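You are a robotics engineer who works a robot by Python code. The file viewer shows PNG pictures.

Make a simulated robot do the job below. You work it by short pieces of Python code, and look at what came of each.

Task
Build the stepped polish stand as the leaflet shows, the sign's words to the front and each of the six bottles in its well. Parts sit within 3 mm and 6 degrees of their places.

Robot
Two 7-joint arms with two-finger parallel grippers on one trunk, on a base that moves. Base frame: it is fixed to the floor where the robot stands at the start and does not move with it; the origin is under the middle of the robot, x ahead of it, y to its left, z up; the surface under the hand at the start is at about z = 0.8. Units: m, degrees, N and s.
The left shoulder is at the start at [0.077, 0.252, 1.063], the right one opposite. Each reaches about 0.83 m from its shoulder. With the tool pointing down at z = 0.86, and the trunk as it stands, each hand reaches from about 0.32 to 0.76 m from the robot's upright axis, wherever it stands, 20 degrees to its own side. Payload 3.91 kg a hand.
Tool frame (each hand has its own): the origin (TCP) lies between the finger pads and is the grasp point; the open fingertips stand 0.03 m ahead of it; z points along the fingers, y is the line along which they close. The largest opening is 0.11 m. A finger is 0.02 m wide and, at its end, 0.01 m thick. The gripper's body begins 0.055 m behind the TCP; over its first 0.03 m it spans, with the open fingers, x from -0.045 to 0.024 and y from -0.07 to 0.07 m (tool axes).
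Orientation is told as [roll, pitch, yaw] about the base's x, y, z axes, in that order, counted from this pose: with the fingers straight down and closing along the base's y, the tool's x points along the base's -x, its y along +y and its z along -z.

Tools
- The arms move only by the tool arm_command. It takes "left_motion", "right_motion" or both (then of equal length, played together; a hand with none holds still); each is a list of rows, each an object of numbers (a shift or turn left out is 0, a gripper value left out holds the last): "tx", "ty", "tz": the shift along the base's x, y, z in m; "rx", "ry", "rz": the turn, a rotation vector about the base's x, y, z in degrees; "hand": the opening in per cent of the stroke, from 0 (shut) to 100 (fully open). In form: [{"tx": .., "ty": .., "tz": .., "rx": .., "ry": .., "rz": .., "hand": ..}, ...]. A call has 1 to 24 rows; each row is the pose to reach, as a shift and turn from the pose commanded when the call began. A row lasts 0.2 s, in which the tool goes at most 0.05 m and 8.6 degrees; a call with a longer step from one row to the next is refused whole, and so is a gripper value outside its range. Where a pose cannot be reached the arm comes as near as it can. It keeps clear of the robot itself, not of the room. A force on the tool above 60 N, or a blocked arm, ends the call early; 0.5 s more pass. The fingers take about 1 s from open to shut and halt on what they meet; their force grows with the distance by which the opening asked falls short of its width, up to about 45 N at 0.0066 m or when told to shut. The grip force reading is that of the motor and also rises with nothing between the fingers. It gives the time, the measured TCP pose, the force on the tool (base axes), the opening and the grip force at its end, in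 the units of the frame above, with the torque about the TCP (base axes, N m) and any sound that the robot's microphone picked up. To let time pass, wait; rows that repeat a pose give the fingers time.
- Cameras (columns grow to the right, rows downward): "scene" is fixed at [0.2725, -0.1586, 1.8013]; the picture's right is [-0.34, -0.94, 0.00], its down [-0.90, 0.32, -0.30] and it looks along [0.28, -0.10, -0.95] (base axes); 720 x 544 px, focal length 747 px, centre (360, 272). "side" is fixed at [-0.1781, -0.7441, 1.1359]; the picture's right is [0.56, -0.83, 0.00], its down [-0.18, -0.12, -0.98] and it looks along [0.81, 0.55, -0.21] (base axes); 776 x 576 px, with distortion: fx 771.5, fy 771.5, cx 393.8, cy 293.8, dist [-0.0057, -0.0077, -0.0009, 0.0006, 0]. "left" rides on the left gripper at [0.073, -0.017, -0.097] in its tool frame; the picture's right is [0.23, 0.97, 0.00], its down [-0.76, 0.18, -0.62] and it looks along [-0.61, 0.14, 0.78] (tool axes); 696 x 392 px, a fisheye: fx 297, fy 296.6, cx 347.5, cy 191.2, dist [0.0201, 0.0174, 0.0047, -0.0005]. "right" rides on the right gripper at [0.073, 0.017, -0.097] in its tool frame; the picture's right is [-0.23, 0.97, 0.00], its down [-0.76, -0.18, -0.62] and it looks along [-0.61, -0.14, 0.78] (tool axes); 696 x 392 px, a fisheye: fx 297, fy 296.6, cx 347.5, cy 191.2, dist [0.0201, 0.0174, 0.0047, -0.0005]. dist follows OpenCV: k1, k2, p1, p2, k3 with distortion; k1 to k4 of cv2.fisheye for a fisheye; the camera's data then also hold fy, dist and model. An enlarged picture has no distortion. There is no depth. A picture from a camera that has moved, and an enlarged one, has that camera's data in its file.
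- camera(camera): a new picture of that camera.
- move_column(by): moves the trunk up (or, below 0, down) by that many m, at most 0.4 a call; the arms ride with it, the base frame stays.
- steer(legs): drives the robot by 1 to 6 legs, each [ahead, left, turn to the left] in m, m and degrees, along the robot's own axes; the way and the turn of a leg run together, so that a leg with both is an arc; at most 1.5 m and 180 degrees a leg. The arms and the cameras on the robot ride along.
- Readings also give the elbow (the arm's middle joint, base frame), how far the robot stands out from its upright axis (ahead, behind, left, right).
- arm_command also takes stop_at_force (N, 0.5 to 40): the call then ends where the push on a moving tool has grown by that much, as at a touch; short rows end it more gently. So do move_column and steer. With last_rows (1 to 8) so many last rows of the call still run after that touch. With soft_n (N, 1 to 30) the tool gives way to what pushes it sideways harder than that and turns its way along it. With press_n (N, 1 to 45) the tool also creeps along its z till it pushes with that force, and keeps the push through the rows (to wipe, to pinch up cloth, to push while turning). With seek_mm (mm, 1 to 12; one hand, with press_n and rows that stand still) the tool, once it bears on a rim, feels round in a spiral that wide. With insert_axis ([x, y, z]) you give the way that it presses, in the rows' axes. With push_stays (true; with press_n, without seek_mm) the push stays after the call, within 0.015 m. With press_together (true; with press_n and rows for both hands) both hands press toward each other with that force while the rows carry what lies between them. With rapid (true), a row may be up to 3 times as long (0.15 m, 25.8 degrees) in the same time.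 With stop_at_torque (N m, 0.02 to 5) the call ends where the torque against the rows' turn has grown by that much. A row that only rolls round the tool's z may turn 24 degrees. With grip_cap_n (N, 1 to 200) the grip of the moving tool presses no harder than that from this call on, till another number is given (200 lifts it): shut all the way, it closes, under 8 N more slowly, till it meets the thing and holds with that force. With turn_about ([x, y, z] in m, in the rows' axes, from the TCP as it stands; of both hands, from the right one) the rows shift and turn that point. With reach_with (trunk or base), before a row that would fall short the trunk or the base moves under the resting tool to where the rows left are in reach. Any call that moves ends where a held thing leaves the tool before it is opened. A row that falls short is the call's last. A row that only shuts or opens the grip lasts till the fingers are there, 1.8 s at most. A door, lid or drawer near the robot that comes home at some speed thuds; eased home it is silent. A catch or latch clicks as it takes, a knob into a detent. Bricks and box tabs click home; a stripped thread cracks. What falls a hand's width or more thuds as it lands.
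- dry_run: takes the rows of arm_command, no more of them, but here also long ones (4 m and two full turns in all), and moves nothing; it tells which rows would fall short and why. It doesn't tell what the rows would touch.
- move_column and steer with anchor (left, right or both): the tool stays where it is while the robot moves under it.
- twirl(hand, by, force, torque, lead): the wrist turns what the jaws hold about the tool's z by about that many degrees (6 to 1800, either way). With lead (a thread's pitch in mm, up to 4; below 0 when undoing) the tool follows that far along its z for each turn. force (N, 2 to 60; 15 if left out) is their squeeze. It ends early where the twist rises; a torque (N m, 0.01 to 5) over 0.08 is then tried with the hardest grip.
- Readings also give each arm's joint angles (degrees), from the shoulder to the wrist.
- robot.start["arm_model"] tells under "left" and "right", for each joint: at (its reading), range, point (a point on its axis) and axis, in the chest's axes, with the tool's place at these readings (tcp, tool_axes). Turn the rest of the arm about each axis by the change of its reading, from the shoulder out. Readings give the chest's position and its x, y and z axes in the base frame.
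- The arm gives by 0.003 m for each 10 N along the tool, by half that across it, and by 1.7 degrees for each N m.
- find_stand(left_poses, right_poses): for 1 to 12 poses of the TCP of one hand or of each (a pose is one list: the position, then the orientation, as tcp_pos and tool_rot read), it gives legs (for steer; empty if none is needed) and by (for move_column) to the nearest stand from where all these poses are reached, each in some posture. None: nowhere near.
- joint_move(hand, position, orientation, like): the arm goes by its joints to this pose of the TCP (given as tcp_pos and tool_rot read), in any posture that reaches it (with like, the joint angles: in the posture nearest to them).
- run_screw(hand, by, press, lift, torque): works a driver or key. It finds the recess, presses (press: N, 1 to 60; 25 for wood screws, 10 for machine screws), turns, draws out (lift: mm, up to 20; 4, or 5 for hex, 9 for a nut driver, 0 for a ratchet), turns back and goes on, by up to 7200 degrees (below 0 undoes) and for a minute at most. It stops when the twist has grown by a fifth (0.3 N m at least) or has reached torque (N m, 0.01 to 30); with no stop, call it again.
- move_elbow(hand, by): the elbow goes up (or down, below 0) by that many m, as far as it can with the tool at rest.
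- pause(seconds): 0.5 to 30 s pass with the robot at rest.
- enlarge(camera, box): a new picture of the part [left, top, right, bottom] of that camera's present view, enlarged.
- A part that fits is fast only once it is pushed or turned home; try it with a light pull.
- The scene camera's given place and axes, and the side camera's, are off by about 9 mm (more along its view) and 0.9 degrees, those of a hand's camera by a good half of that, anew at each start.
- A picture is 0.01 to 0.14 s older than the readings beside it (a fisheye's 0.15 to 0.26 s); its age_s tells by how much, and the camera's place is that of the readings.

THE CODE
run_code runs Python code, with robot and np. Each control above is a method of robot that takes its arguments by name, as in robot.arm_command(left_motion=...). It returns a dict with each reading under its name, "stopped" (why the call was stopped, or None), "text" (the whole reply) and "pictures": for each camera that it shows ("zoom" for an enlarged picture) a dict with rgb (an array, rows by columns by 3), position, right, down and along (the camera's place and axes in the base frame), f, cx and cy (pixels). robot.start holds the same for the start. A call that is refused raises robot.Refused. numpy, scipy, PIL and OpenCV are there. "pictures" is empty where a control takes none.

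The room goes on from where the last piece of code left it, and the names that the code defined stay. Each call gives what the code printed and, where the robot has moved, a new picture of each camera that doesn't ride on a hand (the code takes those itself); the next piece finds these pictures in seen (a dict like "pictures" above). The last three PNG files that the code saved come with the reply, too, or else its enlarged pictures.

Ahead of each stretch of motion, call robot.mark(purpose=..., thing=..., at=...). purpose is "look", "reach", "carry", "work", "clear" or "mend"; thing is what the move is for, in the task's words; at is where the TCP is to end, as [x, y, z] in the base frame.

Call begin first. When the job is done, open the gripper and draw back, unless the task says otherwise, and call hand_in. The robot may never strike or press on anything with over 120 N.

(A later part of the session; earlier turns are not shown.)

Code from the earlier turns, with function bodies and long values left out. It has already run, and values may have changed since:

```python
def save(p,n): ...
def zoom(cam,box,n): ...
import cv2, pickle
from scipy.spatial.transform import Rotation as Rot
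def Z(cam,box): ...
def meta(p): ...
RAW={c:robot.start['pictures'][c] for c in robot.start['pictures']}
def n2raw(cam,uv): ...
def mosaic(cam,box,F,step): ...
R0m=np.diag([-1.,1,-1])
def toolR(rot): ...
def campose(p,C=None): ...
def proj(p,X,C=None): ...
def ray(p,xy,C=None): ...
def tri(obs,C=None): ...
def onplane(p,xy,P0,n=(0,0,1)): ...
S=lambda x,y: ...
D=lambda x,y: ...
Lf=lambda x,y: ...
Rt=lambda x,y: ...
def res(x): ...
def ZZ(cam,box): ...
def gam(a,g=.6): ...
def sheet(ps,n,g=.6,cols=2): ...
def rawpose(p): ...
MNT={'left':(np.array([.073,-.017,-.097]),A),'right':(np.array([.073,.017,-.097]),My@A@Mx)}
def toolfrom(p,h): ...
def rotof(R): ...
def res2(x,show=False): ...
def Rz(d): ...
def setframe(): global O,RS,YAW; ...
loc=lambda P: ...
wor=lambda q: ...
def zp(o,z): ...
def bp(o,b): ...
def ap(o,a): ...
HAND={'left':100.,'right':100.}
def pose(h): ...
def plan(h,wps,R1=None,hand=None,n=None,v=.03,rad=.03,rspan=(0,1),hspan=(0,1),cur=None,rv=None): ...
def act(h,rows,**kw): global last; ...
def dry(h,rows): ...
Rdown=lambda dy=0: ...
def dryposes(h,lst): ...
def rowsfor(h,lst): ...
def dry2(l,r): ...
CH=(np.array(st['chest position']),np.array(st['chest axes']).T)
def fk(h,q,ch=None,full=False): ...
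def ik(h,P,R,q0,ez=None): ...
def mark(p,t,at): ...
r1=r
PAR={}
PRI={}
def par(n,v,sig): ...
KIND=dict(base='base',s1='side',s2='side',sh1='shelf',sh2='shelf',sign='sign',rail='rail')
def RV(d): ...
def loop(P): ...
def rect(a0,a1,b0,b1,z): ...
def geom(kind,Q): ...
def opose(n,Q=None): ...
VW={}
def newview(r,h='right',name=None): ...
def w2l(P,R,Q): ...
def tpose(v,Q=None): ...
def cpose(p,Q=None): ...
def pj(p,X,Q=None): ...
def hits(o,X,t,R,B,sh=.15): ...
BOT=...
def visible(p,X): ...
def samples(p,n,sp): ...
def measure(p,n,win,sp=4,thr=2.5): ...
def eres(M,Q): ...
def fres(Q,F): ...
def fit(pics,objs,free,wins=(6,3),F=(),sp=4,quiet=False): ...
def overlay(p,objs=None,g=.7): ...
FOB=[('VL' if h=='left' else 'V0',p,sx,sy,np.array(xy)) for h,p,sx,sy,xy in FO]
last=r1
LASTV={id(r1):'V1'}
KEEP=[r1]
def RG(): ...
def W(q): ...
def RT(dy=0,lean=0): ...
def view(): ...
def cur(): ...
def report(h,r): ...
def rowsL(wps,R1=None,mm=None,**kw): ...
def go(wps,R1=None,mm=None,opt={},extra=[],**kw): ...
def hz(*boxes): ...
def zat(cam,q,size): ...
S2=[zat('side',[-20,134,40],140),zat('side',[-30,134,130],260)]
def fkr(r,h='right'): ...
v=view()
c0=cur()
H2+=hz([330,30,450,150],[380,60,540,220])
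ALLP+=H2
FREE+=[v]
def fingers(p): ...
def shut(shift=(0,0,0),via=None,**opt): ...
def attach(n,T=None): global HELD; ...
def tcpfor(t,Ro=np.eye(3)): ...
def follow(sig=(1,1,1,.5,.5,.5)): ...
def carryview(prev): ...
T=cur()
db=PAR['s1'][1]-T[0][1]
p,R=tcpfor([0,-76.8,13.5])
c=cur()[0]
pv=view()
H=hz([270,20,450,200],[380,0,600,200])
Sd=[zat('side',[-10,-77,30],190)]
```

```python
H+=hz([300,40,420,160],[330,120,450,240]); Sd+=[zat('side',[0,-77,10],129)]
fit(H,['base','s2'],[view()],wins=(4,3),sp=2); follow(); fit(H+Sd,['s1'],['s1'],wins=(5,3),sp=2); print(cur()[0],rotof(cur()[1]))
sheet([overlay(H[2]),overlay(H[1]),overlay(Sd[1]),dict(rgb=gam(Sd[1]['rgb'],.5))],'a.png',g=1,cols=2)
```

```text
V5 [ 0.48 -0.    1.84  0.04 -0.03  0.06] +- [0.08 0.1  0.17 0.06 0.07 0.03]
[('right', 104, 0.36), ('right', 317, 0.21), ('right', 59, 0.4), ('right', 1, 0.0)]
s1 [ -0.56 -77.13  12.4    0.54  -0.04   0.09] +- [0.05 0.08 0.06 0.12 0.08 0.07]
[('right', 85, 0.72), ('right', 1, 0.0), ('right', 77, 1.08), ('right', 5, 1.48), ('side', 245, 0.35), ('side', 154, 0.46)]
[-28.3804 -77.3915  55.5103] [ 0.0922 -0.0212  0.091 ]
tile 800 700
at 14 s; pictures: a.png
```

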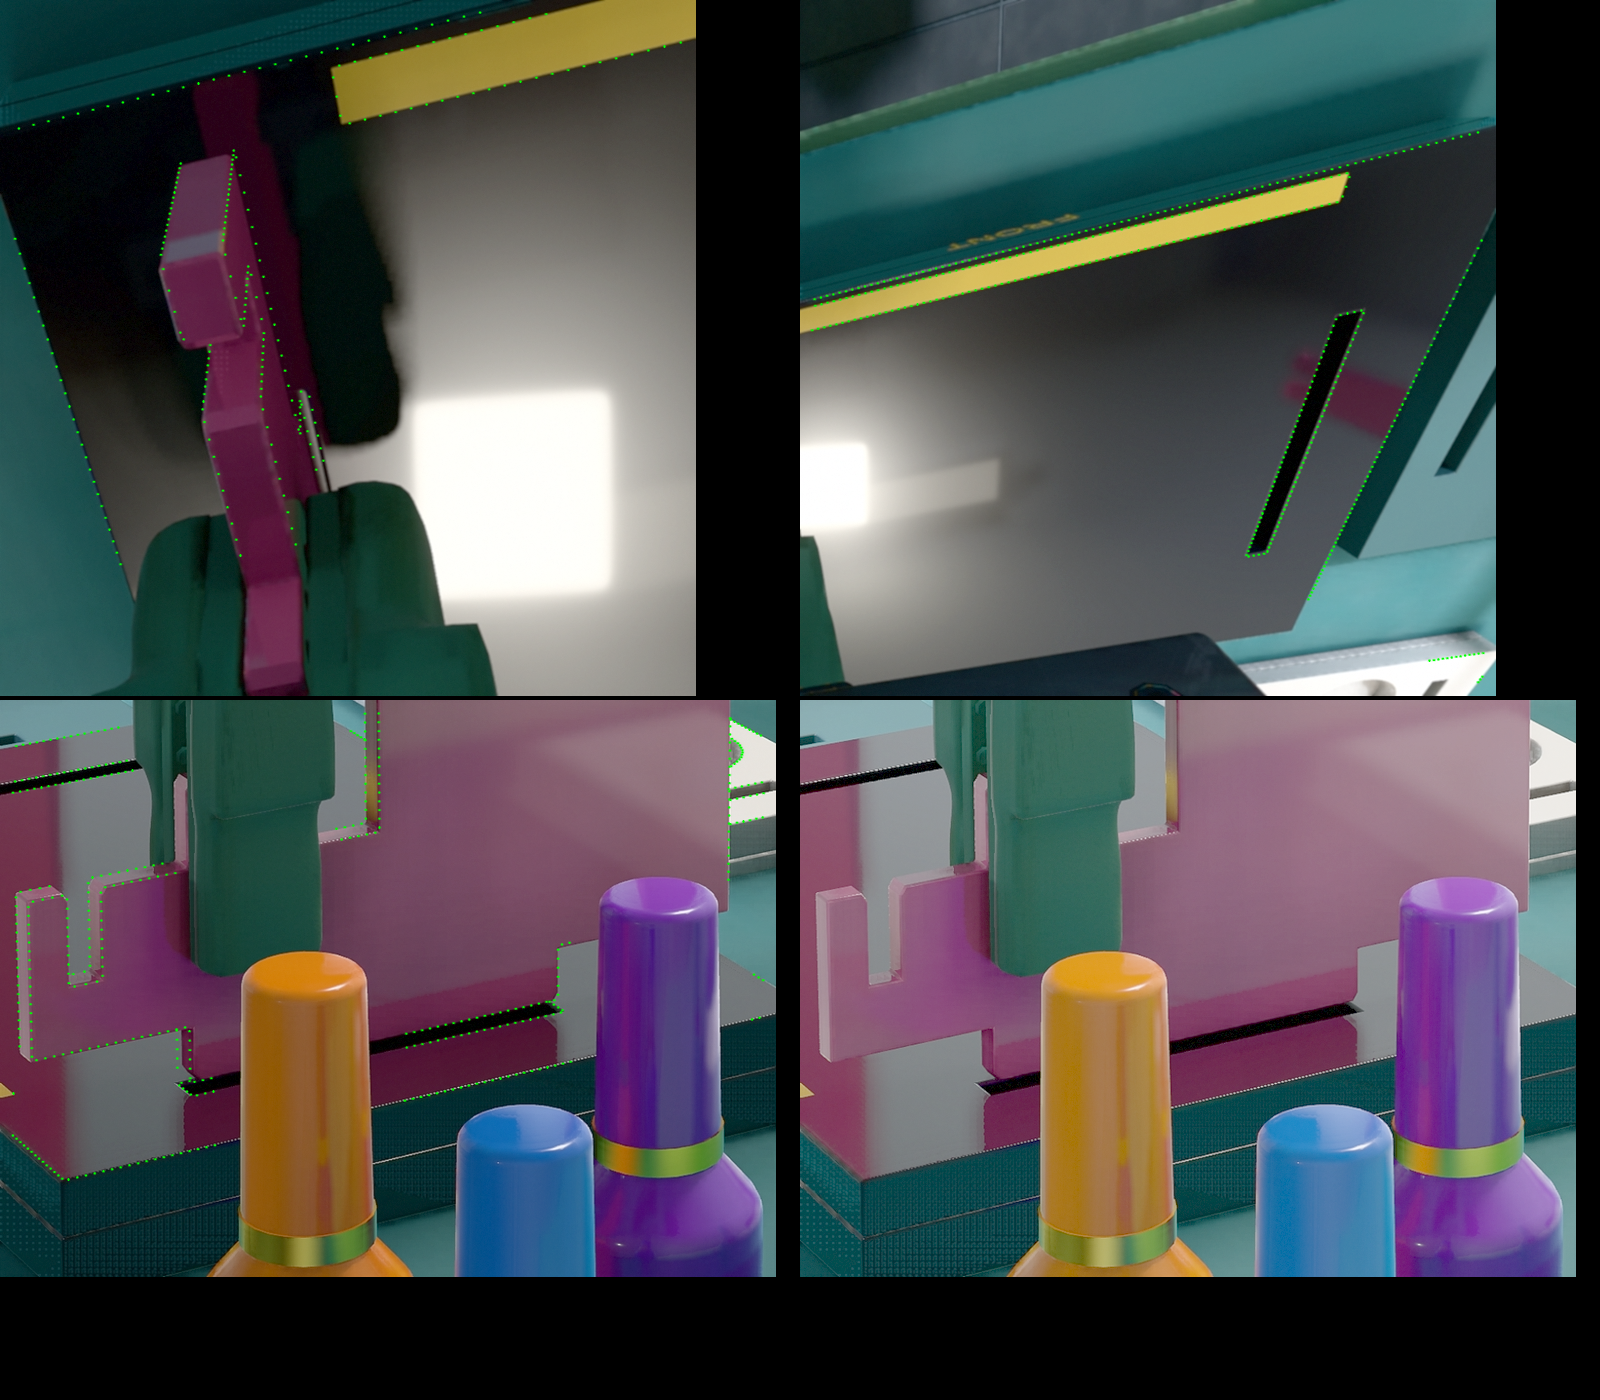

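```python
def fkr(r,h='right'): return fk(h,r[h+'_joint angles'],(np.array(r['chest position']),np.array(r['chest axes']).T))
for rr in KEEP:
    v=LASTV[id(rr)]; p0,R0_=tpose(v); VW[v]=(fkr(rr),)+VW[v][1:]; p1,R1_=w2l(*VW[v][0],PAR); PAR[v]=np.r_[p0-p1,Rot.from_matrix(R0_@R1_.T).as_rotvec(degrees=True)]
def rel(lst,**opt):
    rows=[]
    for e in lst:
        d=RG()@np.array(e[:3],float)/1000; r=RG()@np.array(e[3:6],float) if len(e)>=6 else np.zeros(3)
        row=dict(zip(('tx','ty','tz','rx','ry','rz'),[float(x) for x in np.r_[d,r]]))
        if len(e) in(4,7): row['hand']=float(e[-1]/1.1)
        rows.append(row)
    pv=view(); r=act('right',rows,**opt); carryview(pv); return r
V5=view(); H5=H[:3]
for p in H5: p['objs']=['base','s2','s1_5']
KIND['s1_5']='side'; par('s1_5',PAR['s1'],[1,1,1,.5,.5,.5]); PARTS=['base','s1','s2','sh1','sh2','sign','rail']
# keep the start poses for the earlier pictures
for n in PARTS[1:]:
    KIND[n+'_0']=KIND[n]
    if n=='s1': par('s1_0',[-10.14,133.99,-10.52,-.04,.06,0],[5,5,5,3,1,2])
    else: PAR[n+'_0']=PAR[n].copy(); PRI[n+'_0']=PRI[n]
for p in ALLP: p['objs']=['base']+[n+'_0' for n in PARTS[1:]]
def ZZ(cam,box):
    p=dict(Z(cam,box)); p['cam']=cam; p['objs']=list(PARTS); return p
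rel([[.55,.35,-.8],[.55,.35,-2],[.55,.35,-5],[.55,.35,-8.5],[.55,.35,-11],[.55,.35,-12.3],[.55,.35,-13]],stop_at_force=6)
follow(); H=hz([270,20,450,200],[380,0,600,200]); Sd=[zat('side',[-10,-77,30],150)]
fit(H,['base','s2'],[view()],wins=(12,6,3),sp=2); follow(); fit(H+Sd,['s1'],['s1'],wins=(8,4,3),sp=2); print(cur()[0],rotof(cur()[1]))
sheet([overlay(H[0]),Sd[0]],'a.png',g=.8)
```

```text
t 15.3 stop None loc [-28.44 -76.53  41.25] rot [ 0.11 -0.01  0.01] F [-0.3 -1.7  2.4] T [0.02 0.03 0.01] w 0.0045 g 45.6 q [131.3, 66.1, -100.6, 134.4, 91.0, -85.7, 92.0] el [0.2361, -0.5438, 1.0828] chest [0.0607, 0.0002, 1.0732]
  >> right joints allow a turn about the tool's z of: [80.0, -260.0]
V6 [ 0.5  -0.11  0.84  0.01 -0.01 -0.  ] +- [0.07 0.1  0.17 0.07 0.07 0.04]
[('right', 87, 0.25), ('right', 296, 0.2)]
s1 [ -0.08 -76.55  -1.28   0.13   0.     0.01] +- [0.08 0.17 0.11 0.28 0.14 0.11]
[('right', 63, 0.39), ('right', 1, 0.0), ('side', 149, 0.33)]
[-27.9351 -76.6395  42.0885] [ 0.1198 -0.0157  0.0097]
tile 800 700
at 15 s; pictures: scene, side, a.png
```

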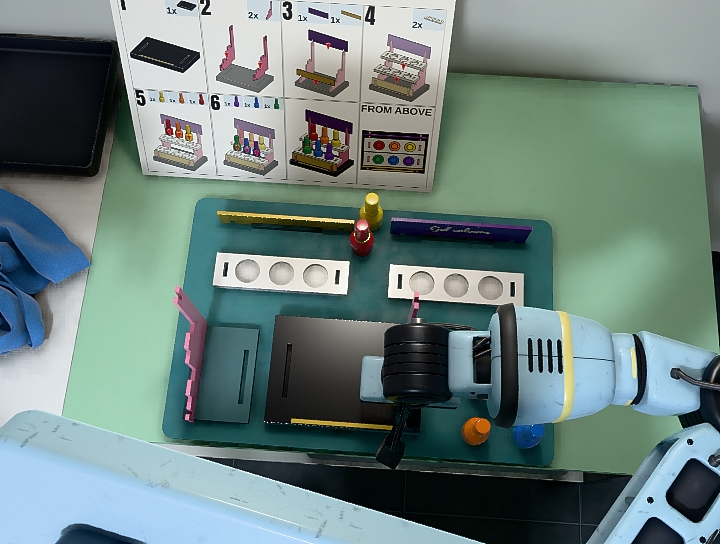

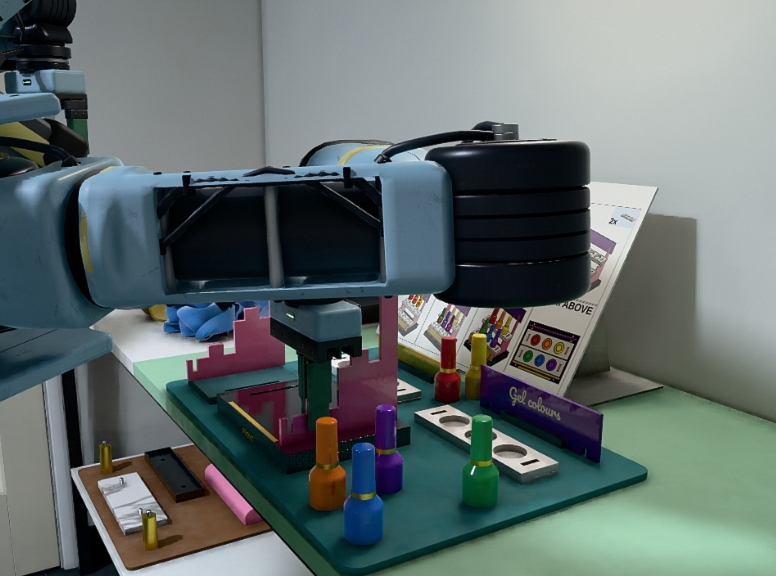

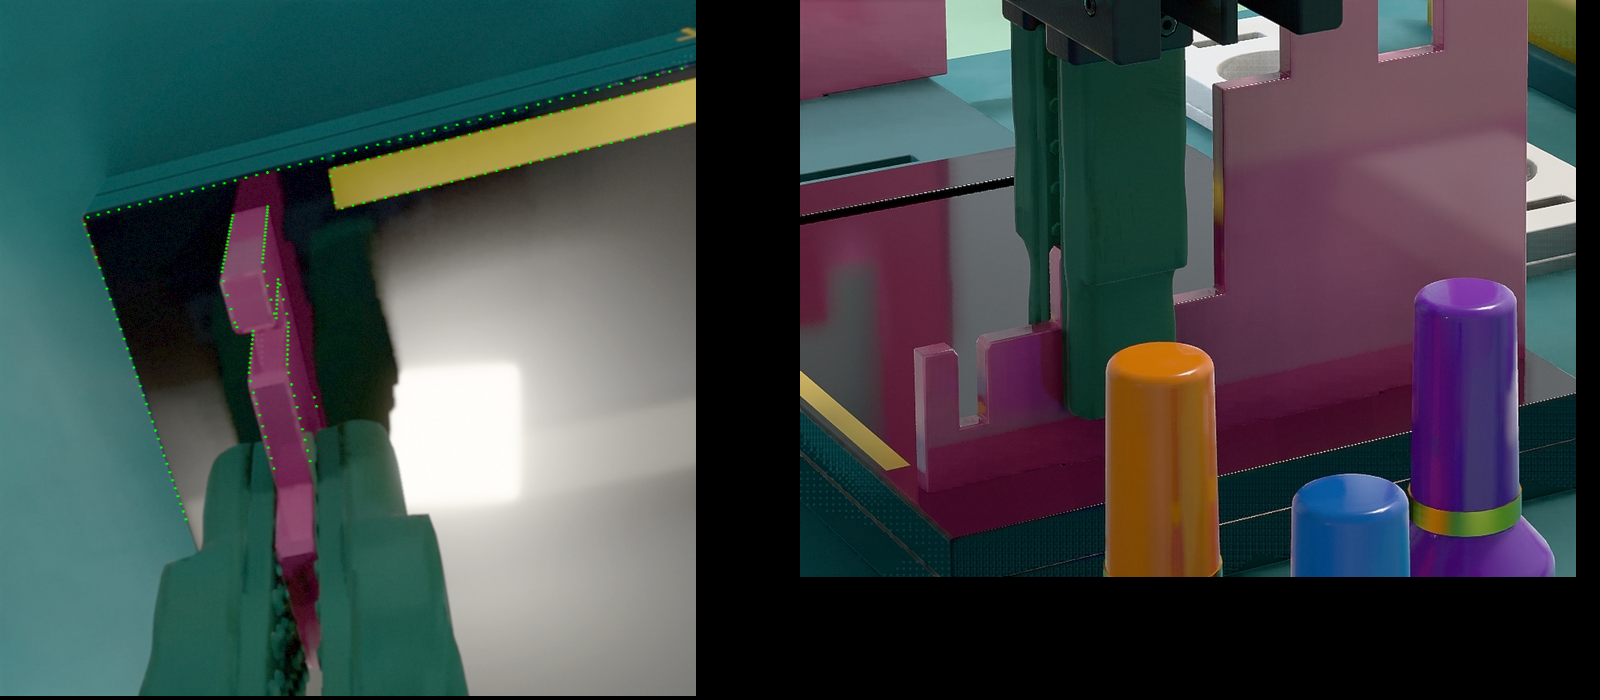

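```python
def boxdist(P,n):
    t,R=opose(n); B=geom(KIND[n],PAR)[1]; q=(np.atleast_2d(P)-t)@R
    return np.min([np.linalg.norm(np.maximum(0,np.maximum(b[0::2]-q,q-b[1::2])),axis=1) for b in B],0)
def armclear(q,ch=None):
    pts=[w2l(p,np.eye(3),PAR)[0] for p in fk('right',q,ch,full=True)[2]]; el,wr=pts[3],pts[5]; L=np.linalg.norm(el-wr)
    s=np.linspace(0,L,20); P=wr+(el-wr)*s[:,None]/L; r=np.interp(s,[0,40,70,170,200,280,L],[66,50,58,58,42,45,70])
    return {n:int((boxdist(P,n)-r).min()) for n in('s1','s2','sign')}
def test(p,R,ezs,q0=None):
    for ez in ezs:
        q,e,el=ik('right',W(p),RG()@R,np.array(q0 if q0 is not None else last['right_joint angles'],float),ez=ez); print(p,q.round(0),round(e,1),el.round(3),armclear(q))
test([-38,194,33],RT(),[1.04,1.08])
test([-28,77,42],RT(),[1.04,1.08])
test([207,99,25],RT(90),[1.04,1.08,1.14])
sv=PAR['sign'].copy(); PAR['sign']=np.array([57.3,0,136,0,0,0.])
test([132,99,15],RT(180),[1.04,1.08,1.14,1.2,1.25])
test([132,-140,15],RT(180),[1.04,1.08,1.14])
test([184,-8,60],RT(0),[1.08,1.14])
PAR['sign']=sv
```

```text
[-38, 194, 33] [118.  17. -87.  98.  86. -93. 105.] 0.0 [ 0.404 -0.319  1.04 ] {'s1': -2, 's2': 36, 'sign': 193}
[-38, 194, 33] [126.  16. -96.  98.  93. -85. 105.] 0.0 [ 0.405 -0.318  1.08 ] {'s1': 29, 's2': 36, 'sign': 221}
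[-28, 77, 42] [117.  37. -84. 117.  87. -94. 104.] 0.0 [ 0.361 -0.428  1.04 ] {'s1': 19, 's2': 87, 'sign': 189}
[-28, 77, 42] [126.  37. -95. 117.  92. -86. 104.] 0.0 [ 0.361 -0.428  1.08 ] {'s1': 36, 's2': 87, 'sign': 218}
[207, 99, 25] [117.  23. -84.  56.  84. -91. -32.] 0.0 [ 0.396 -0.352  1.04 ] {'s1': 6, 's2': 120, 'sign': 143}
[207, 99, 25] [ 126.   22. -103.   56.  100.  -82.  -33.] 0.0 [ 0.397 -0.35   1.08 ] {'s1': 32, 's2': 120, 'sign': 156}
[207, 99, 25] [ 139.   15. -135.   56.  129.  -69.  -39.] 0.0 [ 0.396 -0.318  1.139] {'s1': 65, 's2': 120, 'sign': 168}
[132, 99, 15] [ 118.   30.  -88.   80.   86.  -89. -106.] 0.0 [ 0.38  -0.393  1.04 ] {'s1': -7, 's2': 63, 'sign': -33}
[132, 99, 15] [ 127.   29. -102.   80.   95.  -81. -106.] 0.0 [ 0.381 -0.39   1.08 ] {'s1': 12, 's2': 63, 'sign': -14}
[132, 99, 15] [ 139.   25. -124.   80.  111.  -68. -109.] 0.0 [ 0.382 -0.368  1.14 ] {'s1': 45, 's2': 63, 'sign': 2}
[132, 99, 15] [ 151.   14. -147.   80.  135.  -54. -119.] 0.0 [ 0.377 -0.315  1.197] {'s1': 79, 's2': 63, 'sign': 8}
[132, 99, 15] [ 151.   14. -147.   80.  135.  -54. -119.] 0.0 [ 0.377 -0.315  1.198] {'s1': 80, 's2': 63, 'sign': 8}
[132, -140, 15] [ 112.   67.  -83.  102.   86.  -89. -121.] 0.0 [ 0.233 -0.546  1.04 ] {'s1': 32, 's2': 277, 'sign': 21}
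[132, -140, 15] [ 131.   66. -106.  102.   92.  -81. -121.] 0.0 [ 0.237 -0.545  1.08 ] {'s1': 32, 's2': 277, 'sign': 21}
[132, -140, 15] [ 153.   60. -137.  102.  101.  -69. -122.] 0.0 [ 0.246 -0.53   1.14 ] {'s1': 32, 's2': 277, 'sign': 21}
[184, -8, 60] [126.  43. -94.  80.  93. -90.  61.] 0.0 [ 0.341 -0.457  1.08 ] {'s1': 46, 's2': 189, 'sign': 24}
[184, -8, 60] [ 142.   40. -119.   80.  108.  -77.   59.] 0.0 [ 0.34  -0.444  1.14 ] {'s1': 63, 's2': 189, 'sign': 43}
at 15 s; pictures: none, as the robot has not moved
```

```python
def relgo(mm_open,wps,R1=None,mm=None,pre=3,**kw):
    """open where it stands, then flow on"""
    w0=last['right_gripper_width']*1000; HAND['right']=mm_open/1.1
    rows=[dict(hand=float(mm_open/1.1))]+rowsL(wps,R1,mm,**kw)
    d=robot.dry_run(right_motion=rows)['text']; assert d.startswith('every row'),d
    return act('right',rows)
c=cur()[0]; pv=view()
mark('clear','first side panel',W(c+[0,0,55]))
rel([[0,0,0,24]])
mark('reach','second side panel',W([-38.3,193.9,33]))
go([[c[0],c[1],102],[-38.3,193.9,96],[-38.3,193.9,33]],RT(),rad=[.02,.022]); carryview(pv)
H=hz([130,0,330,200],[270,0,470,200]); Sd=[zat('side',[0,-77,60],200)]; Sc=[zat('scene',[0,-77,60],160)]
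fit(H,['base','s2'],[view()],wins=(14,8,3),sp=2); print(cur()[0],rotof(cur()[1]))
par('s1',[0,-76.7,-.3,0,0,0],[1,1,1,2,.5,.5]); fit(Sd+H,['s1'],['s1'],wins=(8,4,3),sp=2)
sheet([overlay(H[1]),overlay(Sd[0])],'a.png',g=.9)
```

```text
t 15.9 stop None loc [-28.03 -76.39  40.18] rot [ 0.01  0.16 -0.09] F [ 0.7  0.1 -0.9] T [0.01 0.01 0.  ] w 0.0245 g 0.1 q [131.1, 66.0, -100.6, 134.2, 91.0, -85.7, 92.0] el [0.2356, -0.5448, 1.0814] chest [0.0608, 0.0002, 1.0732]
  >> right joints allow a turn about the tool's z of: [80.0, -260.0]
t 19.6 stop None loc [-39.1  193.34  31.52] rot [-0.06  0.15 -0.02] F [ 0.3  0.  -0.4] T [-0.01  0.02 -0.03] w 0.0245 g 0.1 q [128.1, 16.2, -99.1, 97.8, 94.8, -81.9, 104.9] el [0.4053, -0.3141, 1.0925] chest [0.0607, 0.0002, 1.0736]
  >> right joints allow a turn about the tool's z of: [70.0, -270.0]
V8 [-0.04 -0.04  1.22 -0.08  0.   -0.03] +- [0.13 0.05 0.2  0.06 0.08 0.04]
[('right', 116, 0.68), ('right', 135, 0.17)]
[-39.141  193.3011  32.7402] [-0.1352  0.1551 -0.0493]
s1 [  0.05 -76.46   0.45  -0.01  -0.06  -0.17] +- [0.38 0.71 0.26 0.31 0.16 0.19]
[('side', 359, 0.3), ('right', 1, 0.0), ('right', 1, 0.0)]
tile 800 700
at 20 s; pictures: scene, side, a.png
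```

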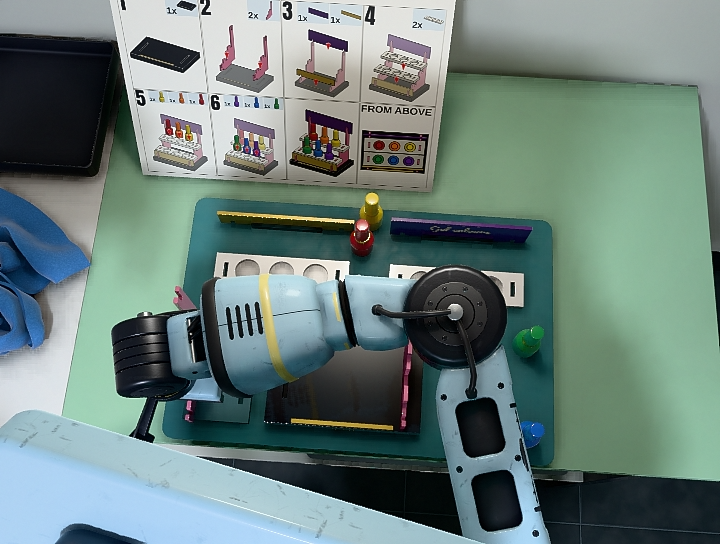

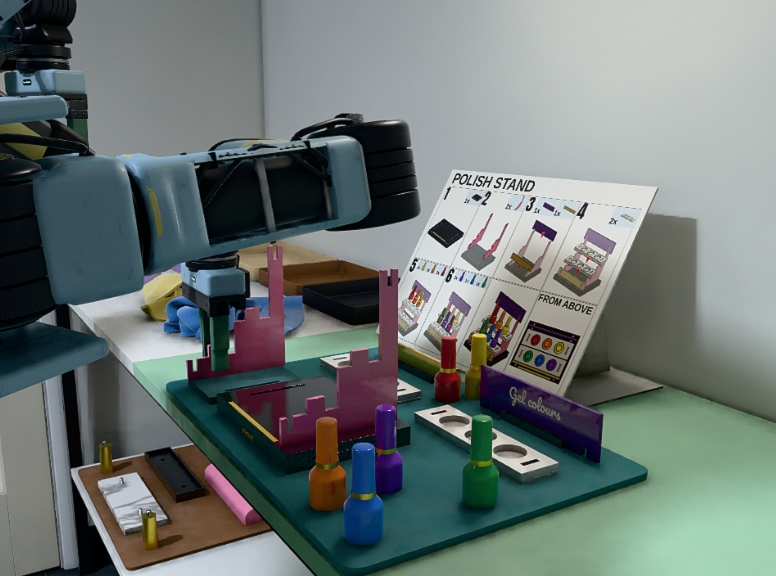

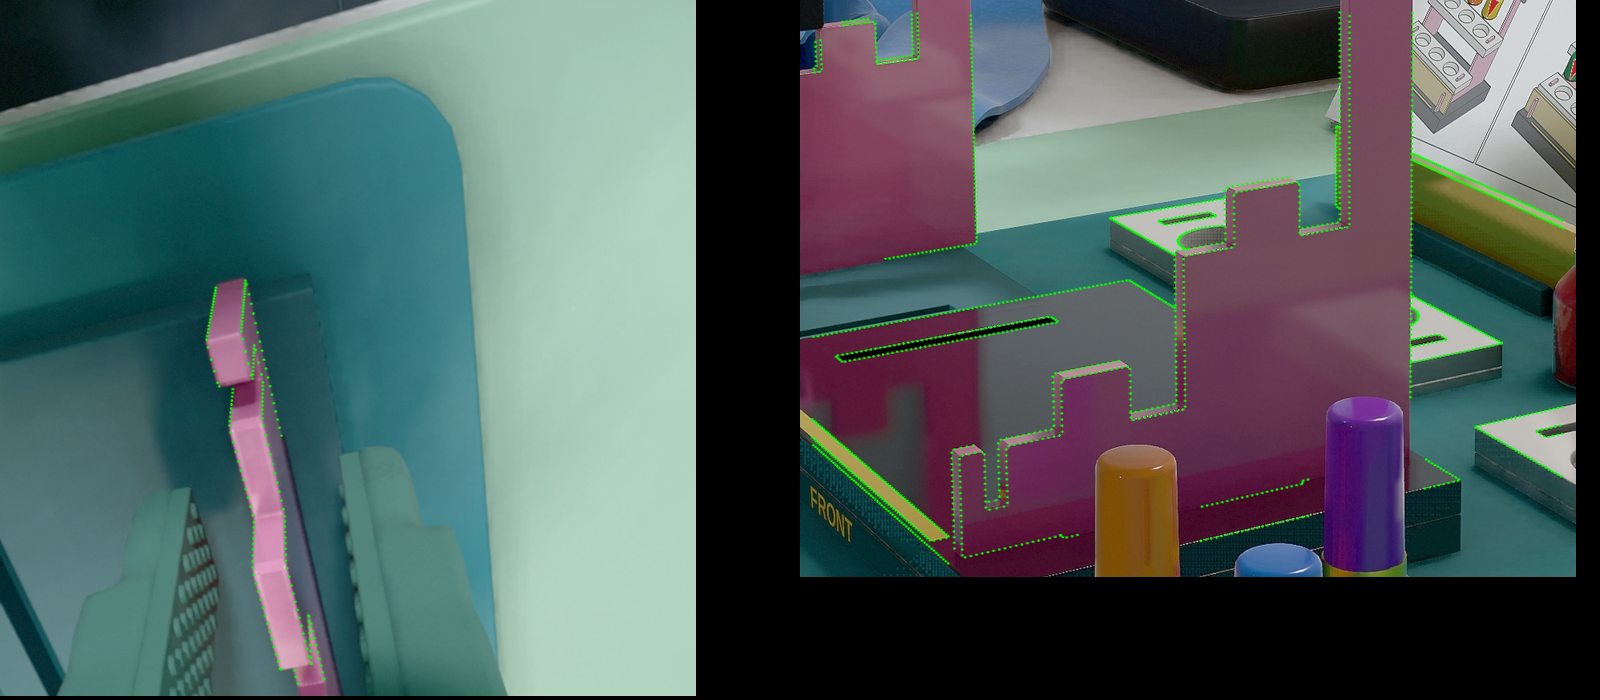

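```python
pv=view(); T=cur(); db=PAR['s2'][1]-T[0][1]
shut([0,db-.2,0],via=12); carryview(pv)
attach('s2',(T[0]+[0,db,0],RV([0,.1,0])@RT()))
assert 0.001<last['right_gripper_width']<0.007
p,R=tcpfor([0,76.8,14]); c=cur()[0]; print(p,c)
mark('carry','second side panel',W(p-[0,0,14]))
pv=view(); go([c+[0,0,46],[p[0],p[1],c[2]+46],p],R,rad=[.02,.018],v=.025); carryview(pv)
follow()
H=hz([130,0,330,200],[270,20,450,200],[300,40,420,160]); Sd=[zat('side',[0,77,40],150)]
fit(H,['base'],[view()],wins=(14,8,3),sp=2); follow(); fit(H+Sd,['s2'],['s2'],wins=(8,4,3),sp=2); print(cur()[0],rotof(cur()[1]))
sheet([overlay(H[1]),overlay(Sd[0])],'a.png',g=.9)
```

```text
t 20.6 stop None loc [-39.68 194.74  31.41] rot [ 0.01  0.23 -0.  ] F [1.1 0.  0.4] T [-0.01 -0.    0.01] w 0.0043 g 45.0 q [128.0, 16.0, -99.0, 97.6, 94.8, -81.9, 104.9] el [0.4057, -0.316, 1.0925] chest [0.0607, 0.0002, 1.0736]
  >> right joints allow a turn about the tool's z of: [70.0, -270.0]
[-29.0566  76.785   57.2928] [-39.7228 194.7026  32.6348]
t 23.1 stop None loc [-29.44  74.67  56.22] rot [ 0.14 -0.17  0.03] F [-1.   0.4 -0.2] T [0.02 0.04 0.  ] w 0.0043 g 45.0 q [131.8, 36.7, -98.7, 117.4, 95.3, -83.8, 103.9] el [0.3568, -0.4305, 1.1065] chest [0.0598, -0.0014, 1.0731]
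  >> right joints allow a turn about the tool's z of: [70.0, -270.0]
V10 [ 0.52  1.56  1.25 -0.03 -0.02  0.04] +- [0.09 0.08 0.26 0.07 0.08 0.03]
[('right', 241, 0.73), ('right', 88, 0.21), ('right', 71, 0.54)]
s2 [ 0.73 76.27 14.91  0.24 -0.18  0.03] +- [0.06 0.09 0.06 0.09 0.07 0.09]
[('right', 1, 0.0), ('right', 93, 0.4), ('right', 91, 0.5), ('side', 300, 0.42)]
[-28.9229  76.2344  57.4779] [ 0.1179 -0.1927  0.0652]
tile 800 700
at 23 s; pictures: scene, side, a.png
```

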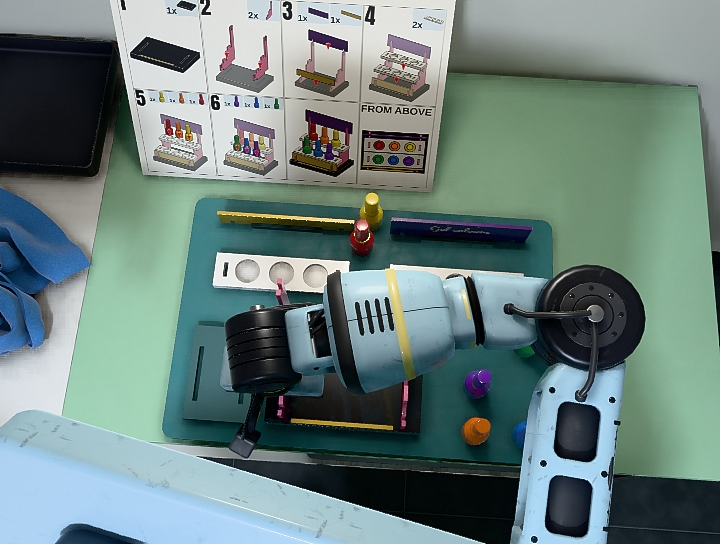

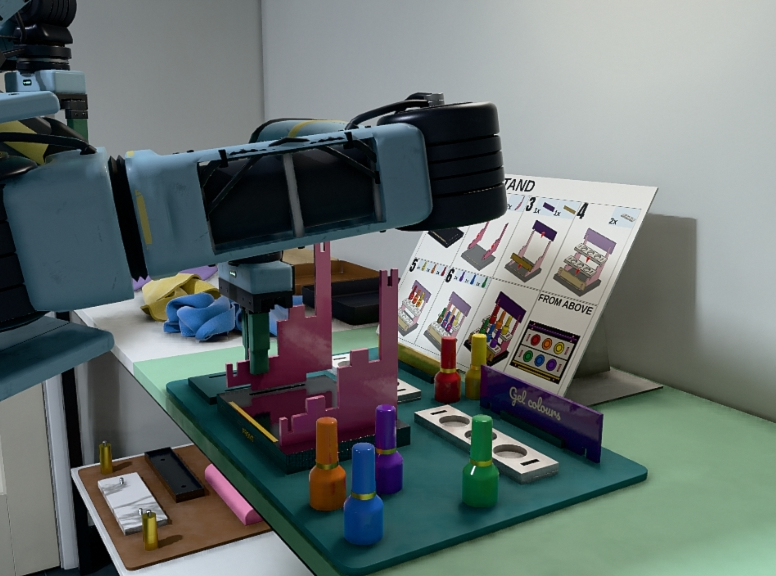

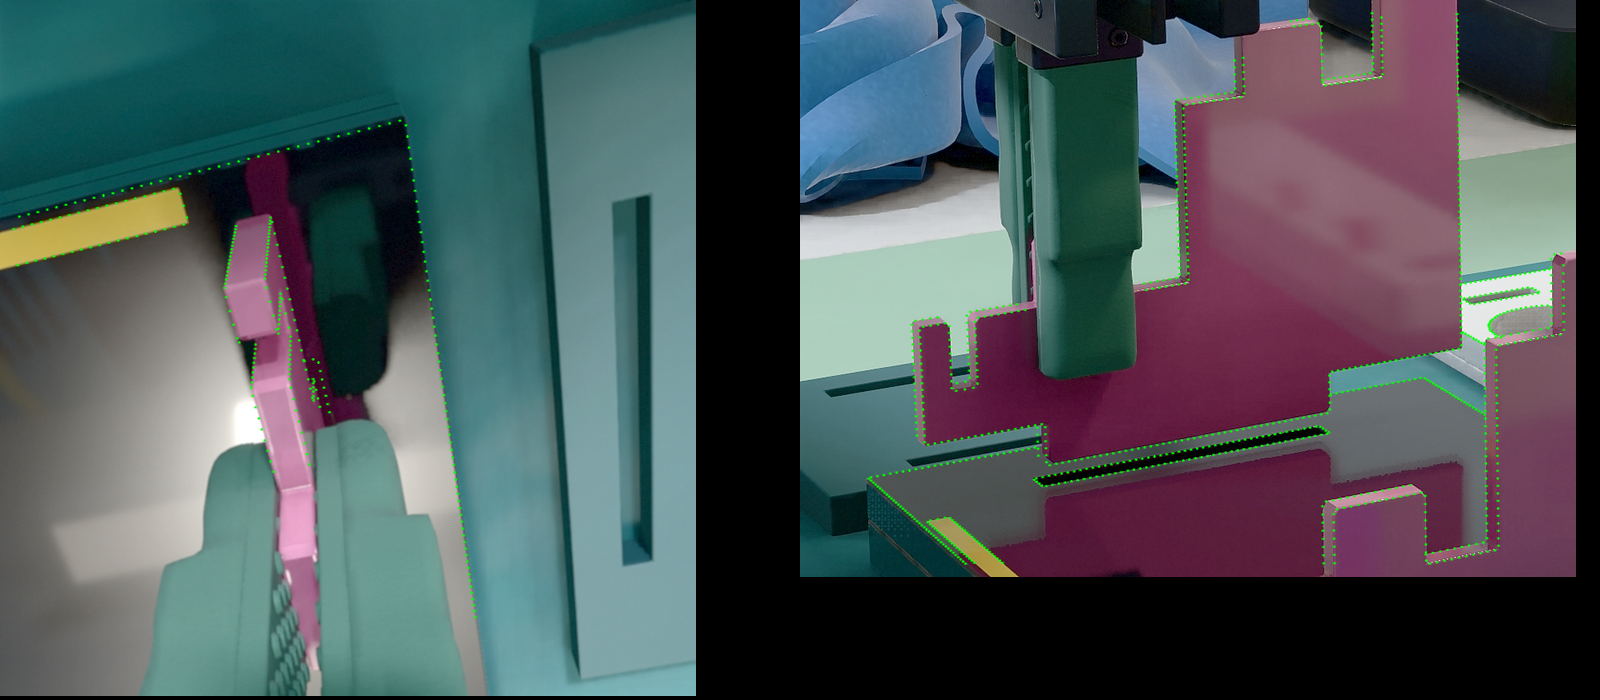

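```python
def fkr(r,h='right'):
    c=np.array(r['chest position'])
    return fk(h,r[h+'_joint angles'],CH if np.abs(c-CH[0]).max()<.005 else (c,np.array(r['chest axes']).T))
def lower(da,db,dz,rv=(0,0,0),f=6):
    n=int(np.clip(dz/3+3,4,14)); t=np.arange(1,n+1)/n; z=dz*(3*t**2-2*t**3)
    return rel([[da,db,-zz,*rv] for zz in z],stop_at_force=f)
lower(-.65,.35,14.8,(-.1,.05,0))
follow(); H=hz([130,0,330,200],[270,20,450,200]); Sd=[zat('side',[0,77,40],150)]
fit(H,['base'],[view()],wins=(14,8,3),sp=2); follow(); fit(H+Sd,['s2'],['s2'],wins=(8,4,3),sp=2); print(cur()[0],rotof(cur()[1]))
sheet([overlay(H[1]),overlay(Sd[0])],'a.png',g=.9)
```

```text
t 24.8 stop None loc [-29.3   76.91  42.25] rot [ 0.   -0.08  0.04] F [-1.2 -0.4  0.4] T [-0.    0.08  0.02] w 0.0043 g 45.2 q [130.2, 36.5, -99.5, 117.3, 93.5, -82.9, 104.1] el [0.3586, -0.4262, 1.1009] chest [0.0597, -0.0013, 1.0731]
  >> right joints allow a turn about the tool's z of: [70.0, -270.0]
V11 [ 0.3   0.11  0.32 -0.01 -0.01  0.05] +- [0.12 0.08 0.44 0.08 0.08 0.04]
[('right', 225, 0.32), ('right', 79, 0.41)]
s2 [ 0.05 77.05  0.68  0.08 -0.13 -0.  ] +- [0.07 0.12 0.08 0.16 0.09 0.11]
[('right', 1, 0.0), ('right', 86, 0.37), ('side', 271, 0.36)]
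[-29.0026  77.0202  42.5729] [-0.0064 -0.0839  0.0923]
tile 800 700
at 25 s; pictures: scene, side, a.png
```

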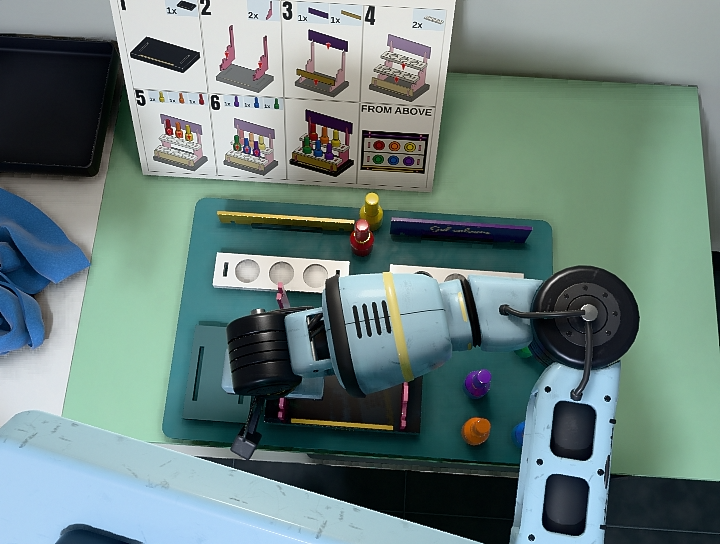

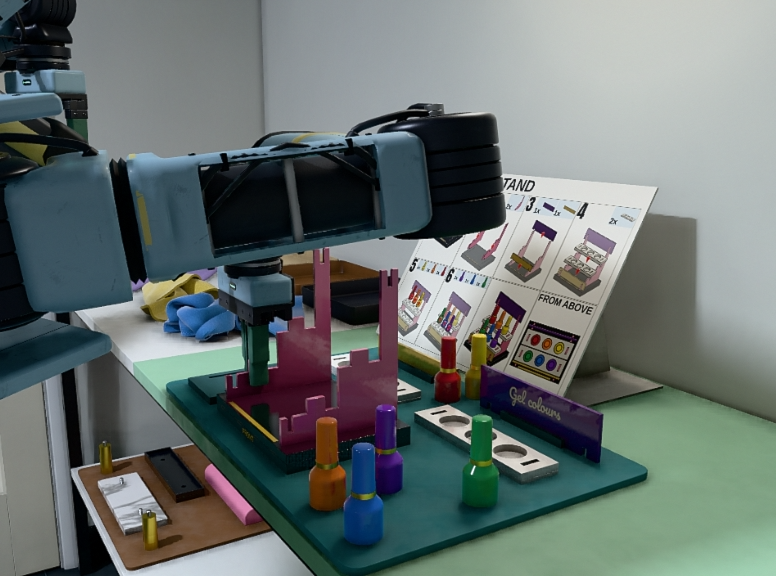

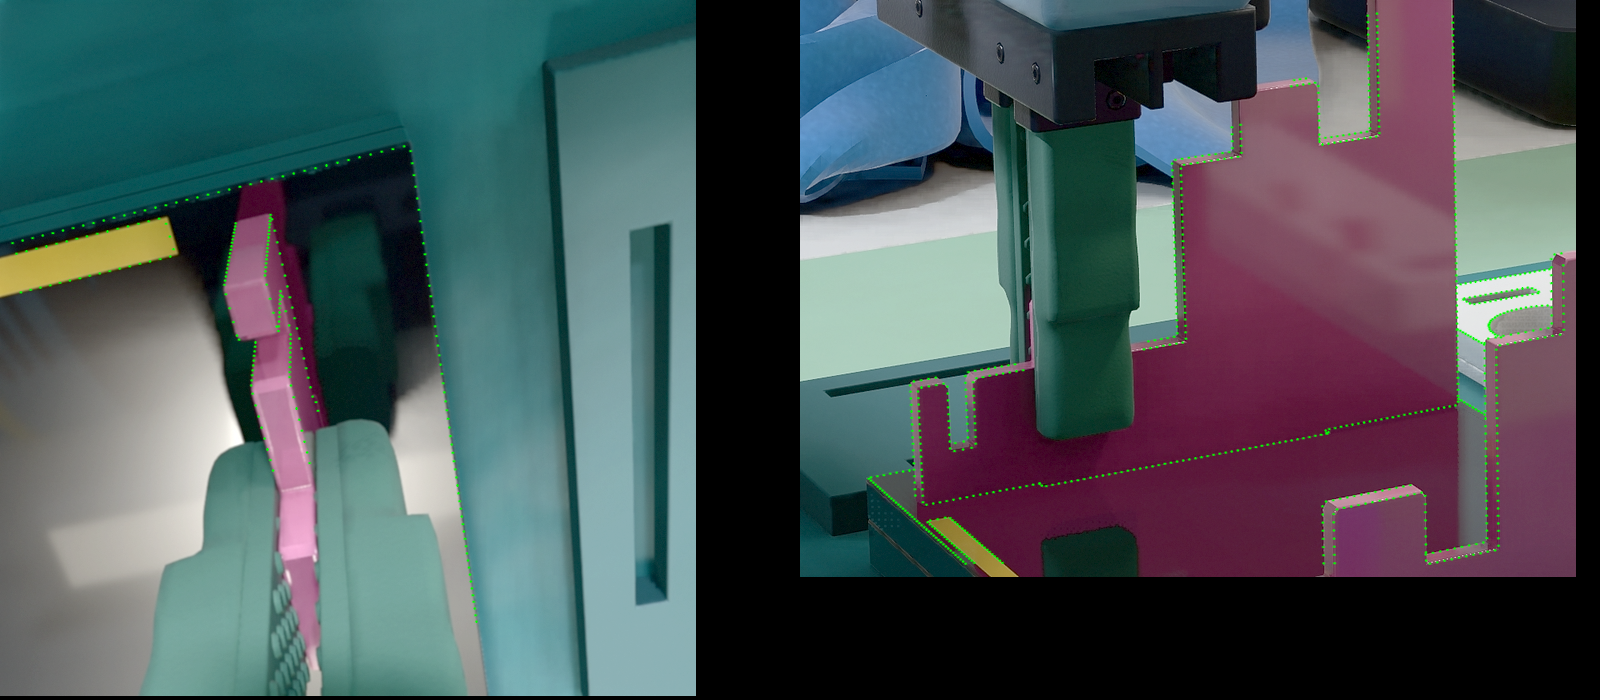

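```python
def lray(p,xy):
    o,R=cpose(p); d=R@np.array([(xy[0]-p['cx'])/p['f'],(xy[1]-p['cy'])/p['f'],1]); return o,d/np.linalg.norm(d)
def lplane(p,xy,k,val): o,d=lray(p,xy); return o+d*(val-o[k])/d[k]
def ltri(obs):
    A=np.zeros((3,3)); b=np.zeros(3)
    for p,xy in obs:
        o,d=lray(p,xy); M=np.eye(3)-np.outer(d,d); A+=M; b+=M@o
    return np.linalg.solve(A,b)
c=lplane(*S(1491,65),2,-20); print(c); sd=dict(RAW['side'],cam='side'); print(lplane(sd,(656,187),1,c[1]),lplane(*D(1860,768),1,c[1]))
for n,o in dict(red=[S(1123,238),D(1332,496),Rt(663,1036),Lf(931,720)],yellow=[S(1174,97),D(1473,484),Rt(605,1099),Lf(888,768)],green=[S(2049,805),D(1486,863),Rt(210,657)],purple=[S(1767,1038),D(1042,817),Rt(446,512)],orange=[S(1762,1300),D(768,875),Rt(513,286)],blue=[S(2049,1320),D(938,996),Rt(292,229)]).items():
    q=ltri(o); q2=lplane(*o[0],2,57.5); print(n,q.round(1),q2.round(1)); BOT[n]=[q2[0],q2[1],-20.6]
def dryL(lst):
    p0,R0=cur(); y0=rotof(R0)[2]
    if y0<-90: y0+=360
    dry('right',[dict(zip(('tx','ty','tz','rx','ry','rz'),[float(x) for x in np.r_[W(q)-W(p0),0,0,dy-y0]])) for q,dy in lst])
dryL([([-29,77,130],0),([-10,77,220],30),([130,99,220],70),([206.6,99,140],90),([206.6,99,24],90),([206.6,99,150],90),([130,60,240],90),([0,0,240],90),([-56,0,180],90),([-56,0,46],90)])
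```

```text
[ 272.6428 -102.4816  -20.    ]
[ 419.8653 -102.4816  236.1658] [ 284.5736 -102.4816   -6.1475]
red [183.3  -8.2  57.2] [184.5  -7.8  57.5]
yellow [221.9 -18.3  57.4] [223.1 -17.8  57.5]
green [  56.8 -235.1   58.7] [  57.4 -235.4   57.5]
purple [  -2.7 -170.4   58.3] [  -2.6 -170.1   57.5]
orange [ -62.7 -170.5   58.4] [ -62.5 -170.1   57.5]
blue [ -62.8 -235.1   58.5] [ -62.3 -235.1   57.5]
every row is in reach
at 25 s; pictures: scene, side
```

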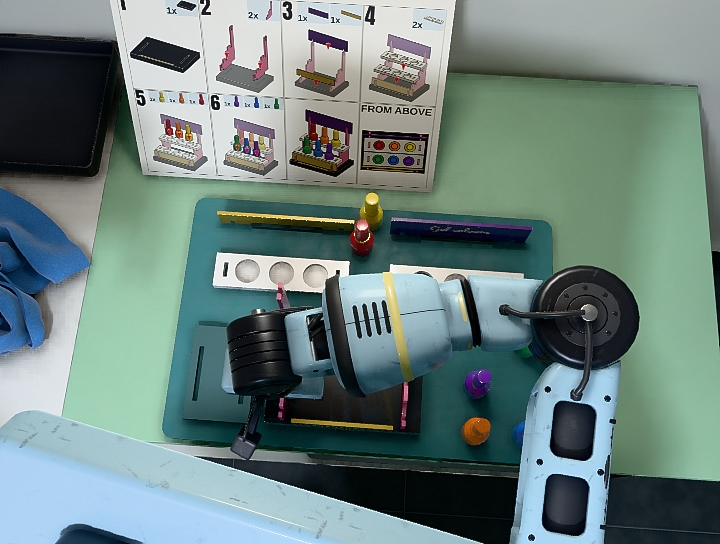

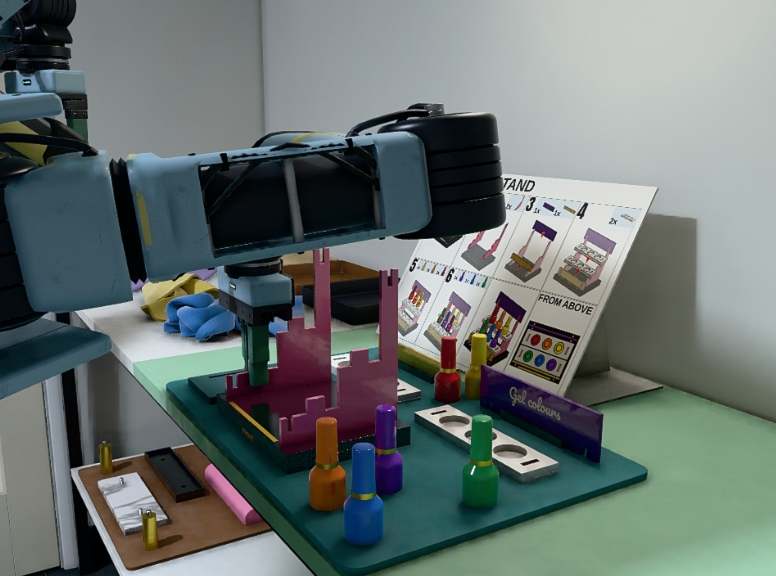

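```python
def boxpts(b,sp=6):
    g=[np.linspace(b[2*i],b[2*i+1],max(2,int((b[2*i+1]-b[2*i])/sp)+1)) for i in range(3)]
    P=np.stack(np.meshgrid(*g,indexing='ij'),-1); m=np.ones(P.shape[:3],bool); m[1:-1,1:-1,1:-1]=False; return P[m]
BODY=np.concatenate([boxpts(b) for b in [(-24,24,-70,70,-115,-55),(-47,-24,-30,30,-140,-60),(-42,42,-42,42,-150,-115),(-50,50,-50,50,-225,-150),(58,104,-4,44,-135,-85),(30,80,0,30,-140,-112)]])
def handpts(w):
    w/=2; return np.concatenate([BODY]+[boxpts(b,4) for b in [(-10,10,w,w+10,0,30),(-10,10,-w-10,-w,0,30),(-10,10,w,w+16,-55,0),(-10,10,-w-16,-w,-55,0)]])
def botdist(P,n):
    a,b,z=BOT[n]; r=np.hypot(P[:,0]-a,P[:,1]-b)
    return np.minimum(*[np.hypot(np.maximum(0,r-R),np.maximum(0,np.maximum(z-P[:,2],P[:,2]-z-h))) for R,h in((16.2,32),(10,79))])
def check(rows,held=None,w0=None):
    p0,R0=cur(); prev=np.r_[np.zeros(6),w0 or last['right_gripper_width']*1000]; out={}; out2={}
    HP=None
    if held in PARTS: HP=np.concatenate([boxpts(b,4) for b in geom(KIND[held],PAR)[1]])@HELD[2].T+HELD[1]
    elif held: th=np.linspace(0,6.28,24); HP=np.concatenate([np.c_[16.2*np.cos(th),16.2*np.sin(th),0*th+z] for z in(0,10,20,30)])@HELD[2].T+HELD[1]
    for r in rows:
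        x=np.r_[np.array([r.get(k,0) for k in('tx','ty','tz')])@RG()*1000,np.array([r.get(k,0) for k in('rx','ry','rz')])@RG(),r['hand']*1.1 if 'hand' in r and not held else prev[6]]
        for u in(.25,.5,.75,1):
            y=prev+(x-prev)*u; R=RV(y[3:6])@R0
            for pts,o in((handpts(y[6]),out),(HP,out2)):
                if pts is None: continue
                P=pts@R.T+p0+y[:3]
                for n in PARTS:
                    if n!=held: o[n]=min(o.get(n,999),boxdist(P,n).min())
                for n in BOT:
                    if n!=held: o[n]=min(o.get(n,999),botdist(P,n).min())
                o['leaflet']=min(o.get('leaflet',999),((273+(P[:,2]+20)*.57-P[:,0])*.87).min())
        prev=x
    f=lambda o:{k:round(float(v),1) for k,v in o.items() if v<30}
    print(len(rows),'rows; hand',f(out),'held',f(out2)); return out,out2
def go(wps,R1=None,mm=None,held=None,ok=(),lim=6,run=True,opt={},**kw):
    rows=rowsL(wps,R1,mm,**kw); o,o2=check(rows,held)
    d=robot.dry_run(right_motion=rows)['text']
    if not run: print(d); return
    assert all(v>lim for oo in(o,o2) for k,v in oo.items() if k not in ok)
    assert d.startswith('every row'),d
    return act('right',rows,**opt)
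c=cur()[0]
mark('clear','second side panel',W(c+[0,0,100]))
rel([[0,0,0,24]])
mark('reach','yellow front rail',W([206.6,99,24]))
go([[c[0],c[1],232],[206.6,99,205],[206.6,99,24]],RT(90),rad=[.08,.1],rspan=(.17,.8),v=.038)
H=hz([130,0,330,200],[270,0,470,200],[400,0,620,220]); Sd=[zat('side',[0,0,80],260)]; Sc=[zat('scene',[0,77,60],160),zat('scene',[0,-77,60],160)]
fit(H,['base','rail','sh1','sh2','sign'],[view()],wins=(14,8,3),sp=2); print(cur()[0],rotof(cur()[1]))
par('s2',PAR['s2'],[1,1,1,2,.5,.5]); fit(Sd+Sc,['s1','s2'],['s1','s2'],wins=(5,3),sp=2)
sheet([overlay(H[0]),overlay(H[1]),overlay(Sc[0]),overlay(Sd[0])],'a.png',g=.9)
```

```text
t 25.4 stop None loc [-29.05  76.94  42.29] rot [-0.01  0.01 -0.07] F [-0.2 -0.5 -0.2] T [ 0.01  0.   -0.01] w 0.0243 g 0.1 q [130.2, 36.5, -99.5, 117.2, 93.6, -82.9, 104.1] el [0.3586, -0.4262, 1.1009] chest [0.0598, -0.0013, 1.0731]
  >> right joints allow a turn about the tool's z of: [70.0, -270.0]
24 rows; hand {'base': 13.3, 's2': 9.6, 'sh1': 29.1, 'rail': 9.8} held {}
t 30.5 stop None loc [206.37  98.08  22.77] rot [ 0.23  0.1  89.99] F [0.1 0.6 0.7] T [0.02 0.01 0.  ] w 0.0243 g 0.1 q [120.9, 22.8, -91.6, 56.5, 90.3, -87.8, -32.2] el [0.3957, -0.3522, 1.0515] chest [0.0598, -0.0013, 1.073]
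  >> right joints allow a turn about the tool's z of: [200.0, -140.0]
V13 [-0.68  0.01  2.83 -0.01  0.08  0.06] +- [0.04 0.09 0.14 0.06 0.07 0.03]
[('right', 58, 0.73), ('right', 226, 0.84), ('right', 360, 0.33)]
[205.6814  98.0927  25.6032] [ 0.3134  0.1108 90.058 ]
s1 [ -0.04 -76.66   0.54  -0.06   0.02  -0.02] +- [0.09 0.06 0.08 0.05 0.06 0.05]
s2 [-0.27 76.92  0.4   0.02  0.05  0.01] +- [0.1  0.09 0.09 0.08 0.09 0.06]
[('side', 805, 0.3), ('scene', 363, 0.19), ('scene', 366, 0.27)]
tile 800 700
at 31 s; pictures: scene, side, a.png
```

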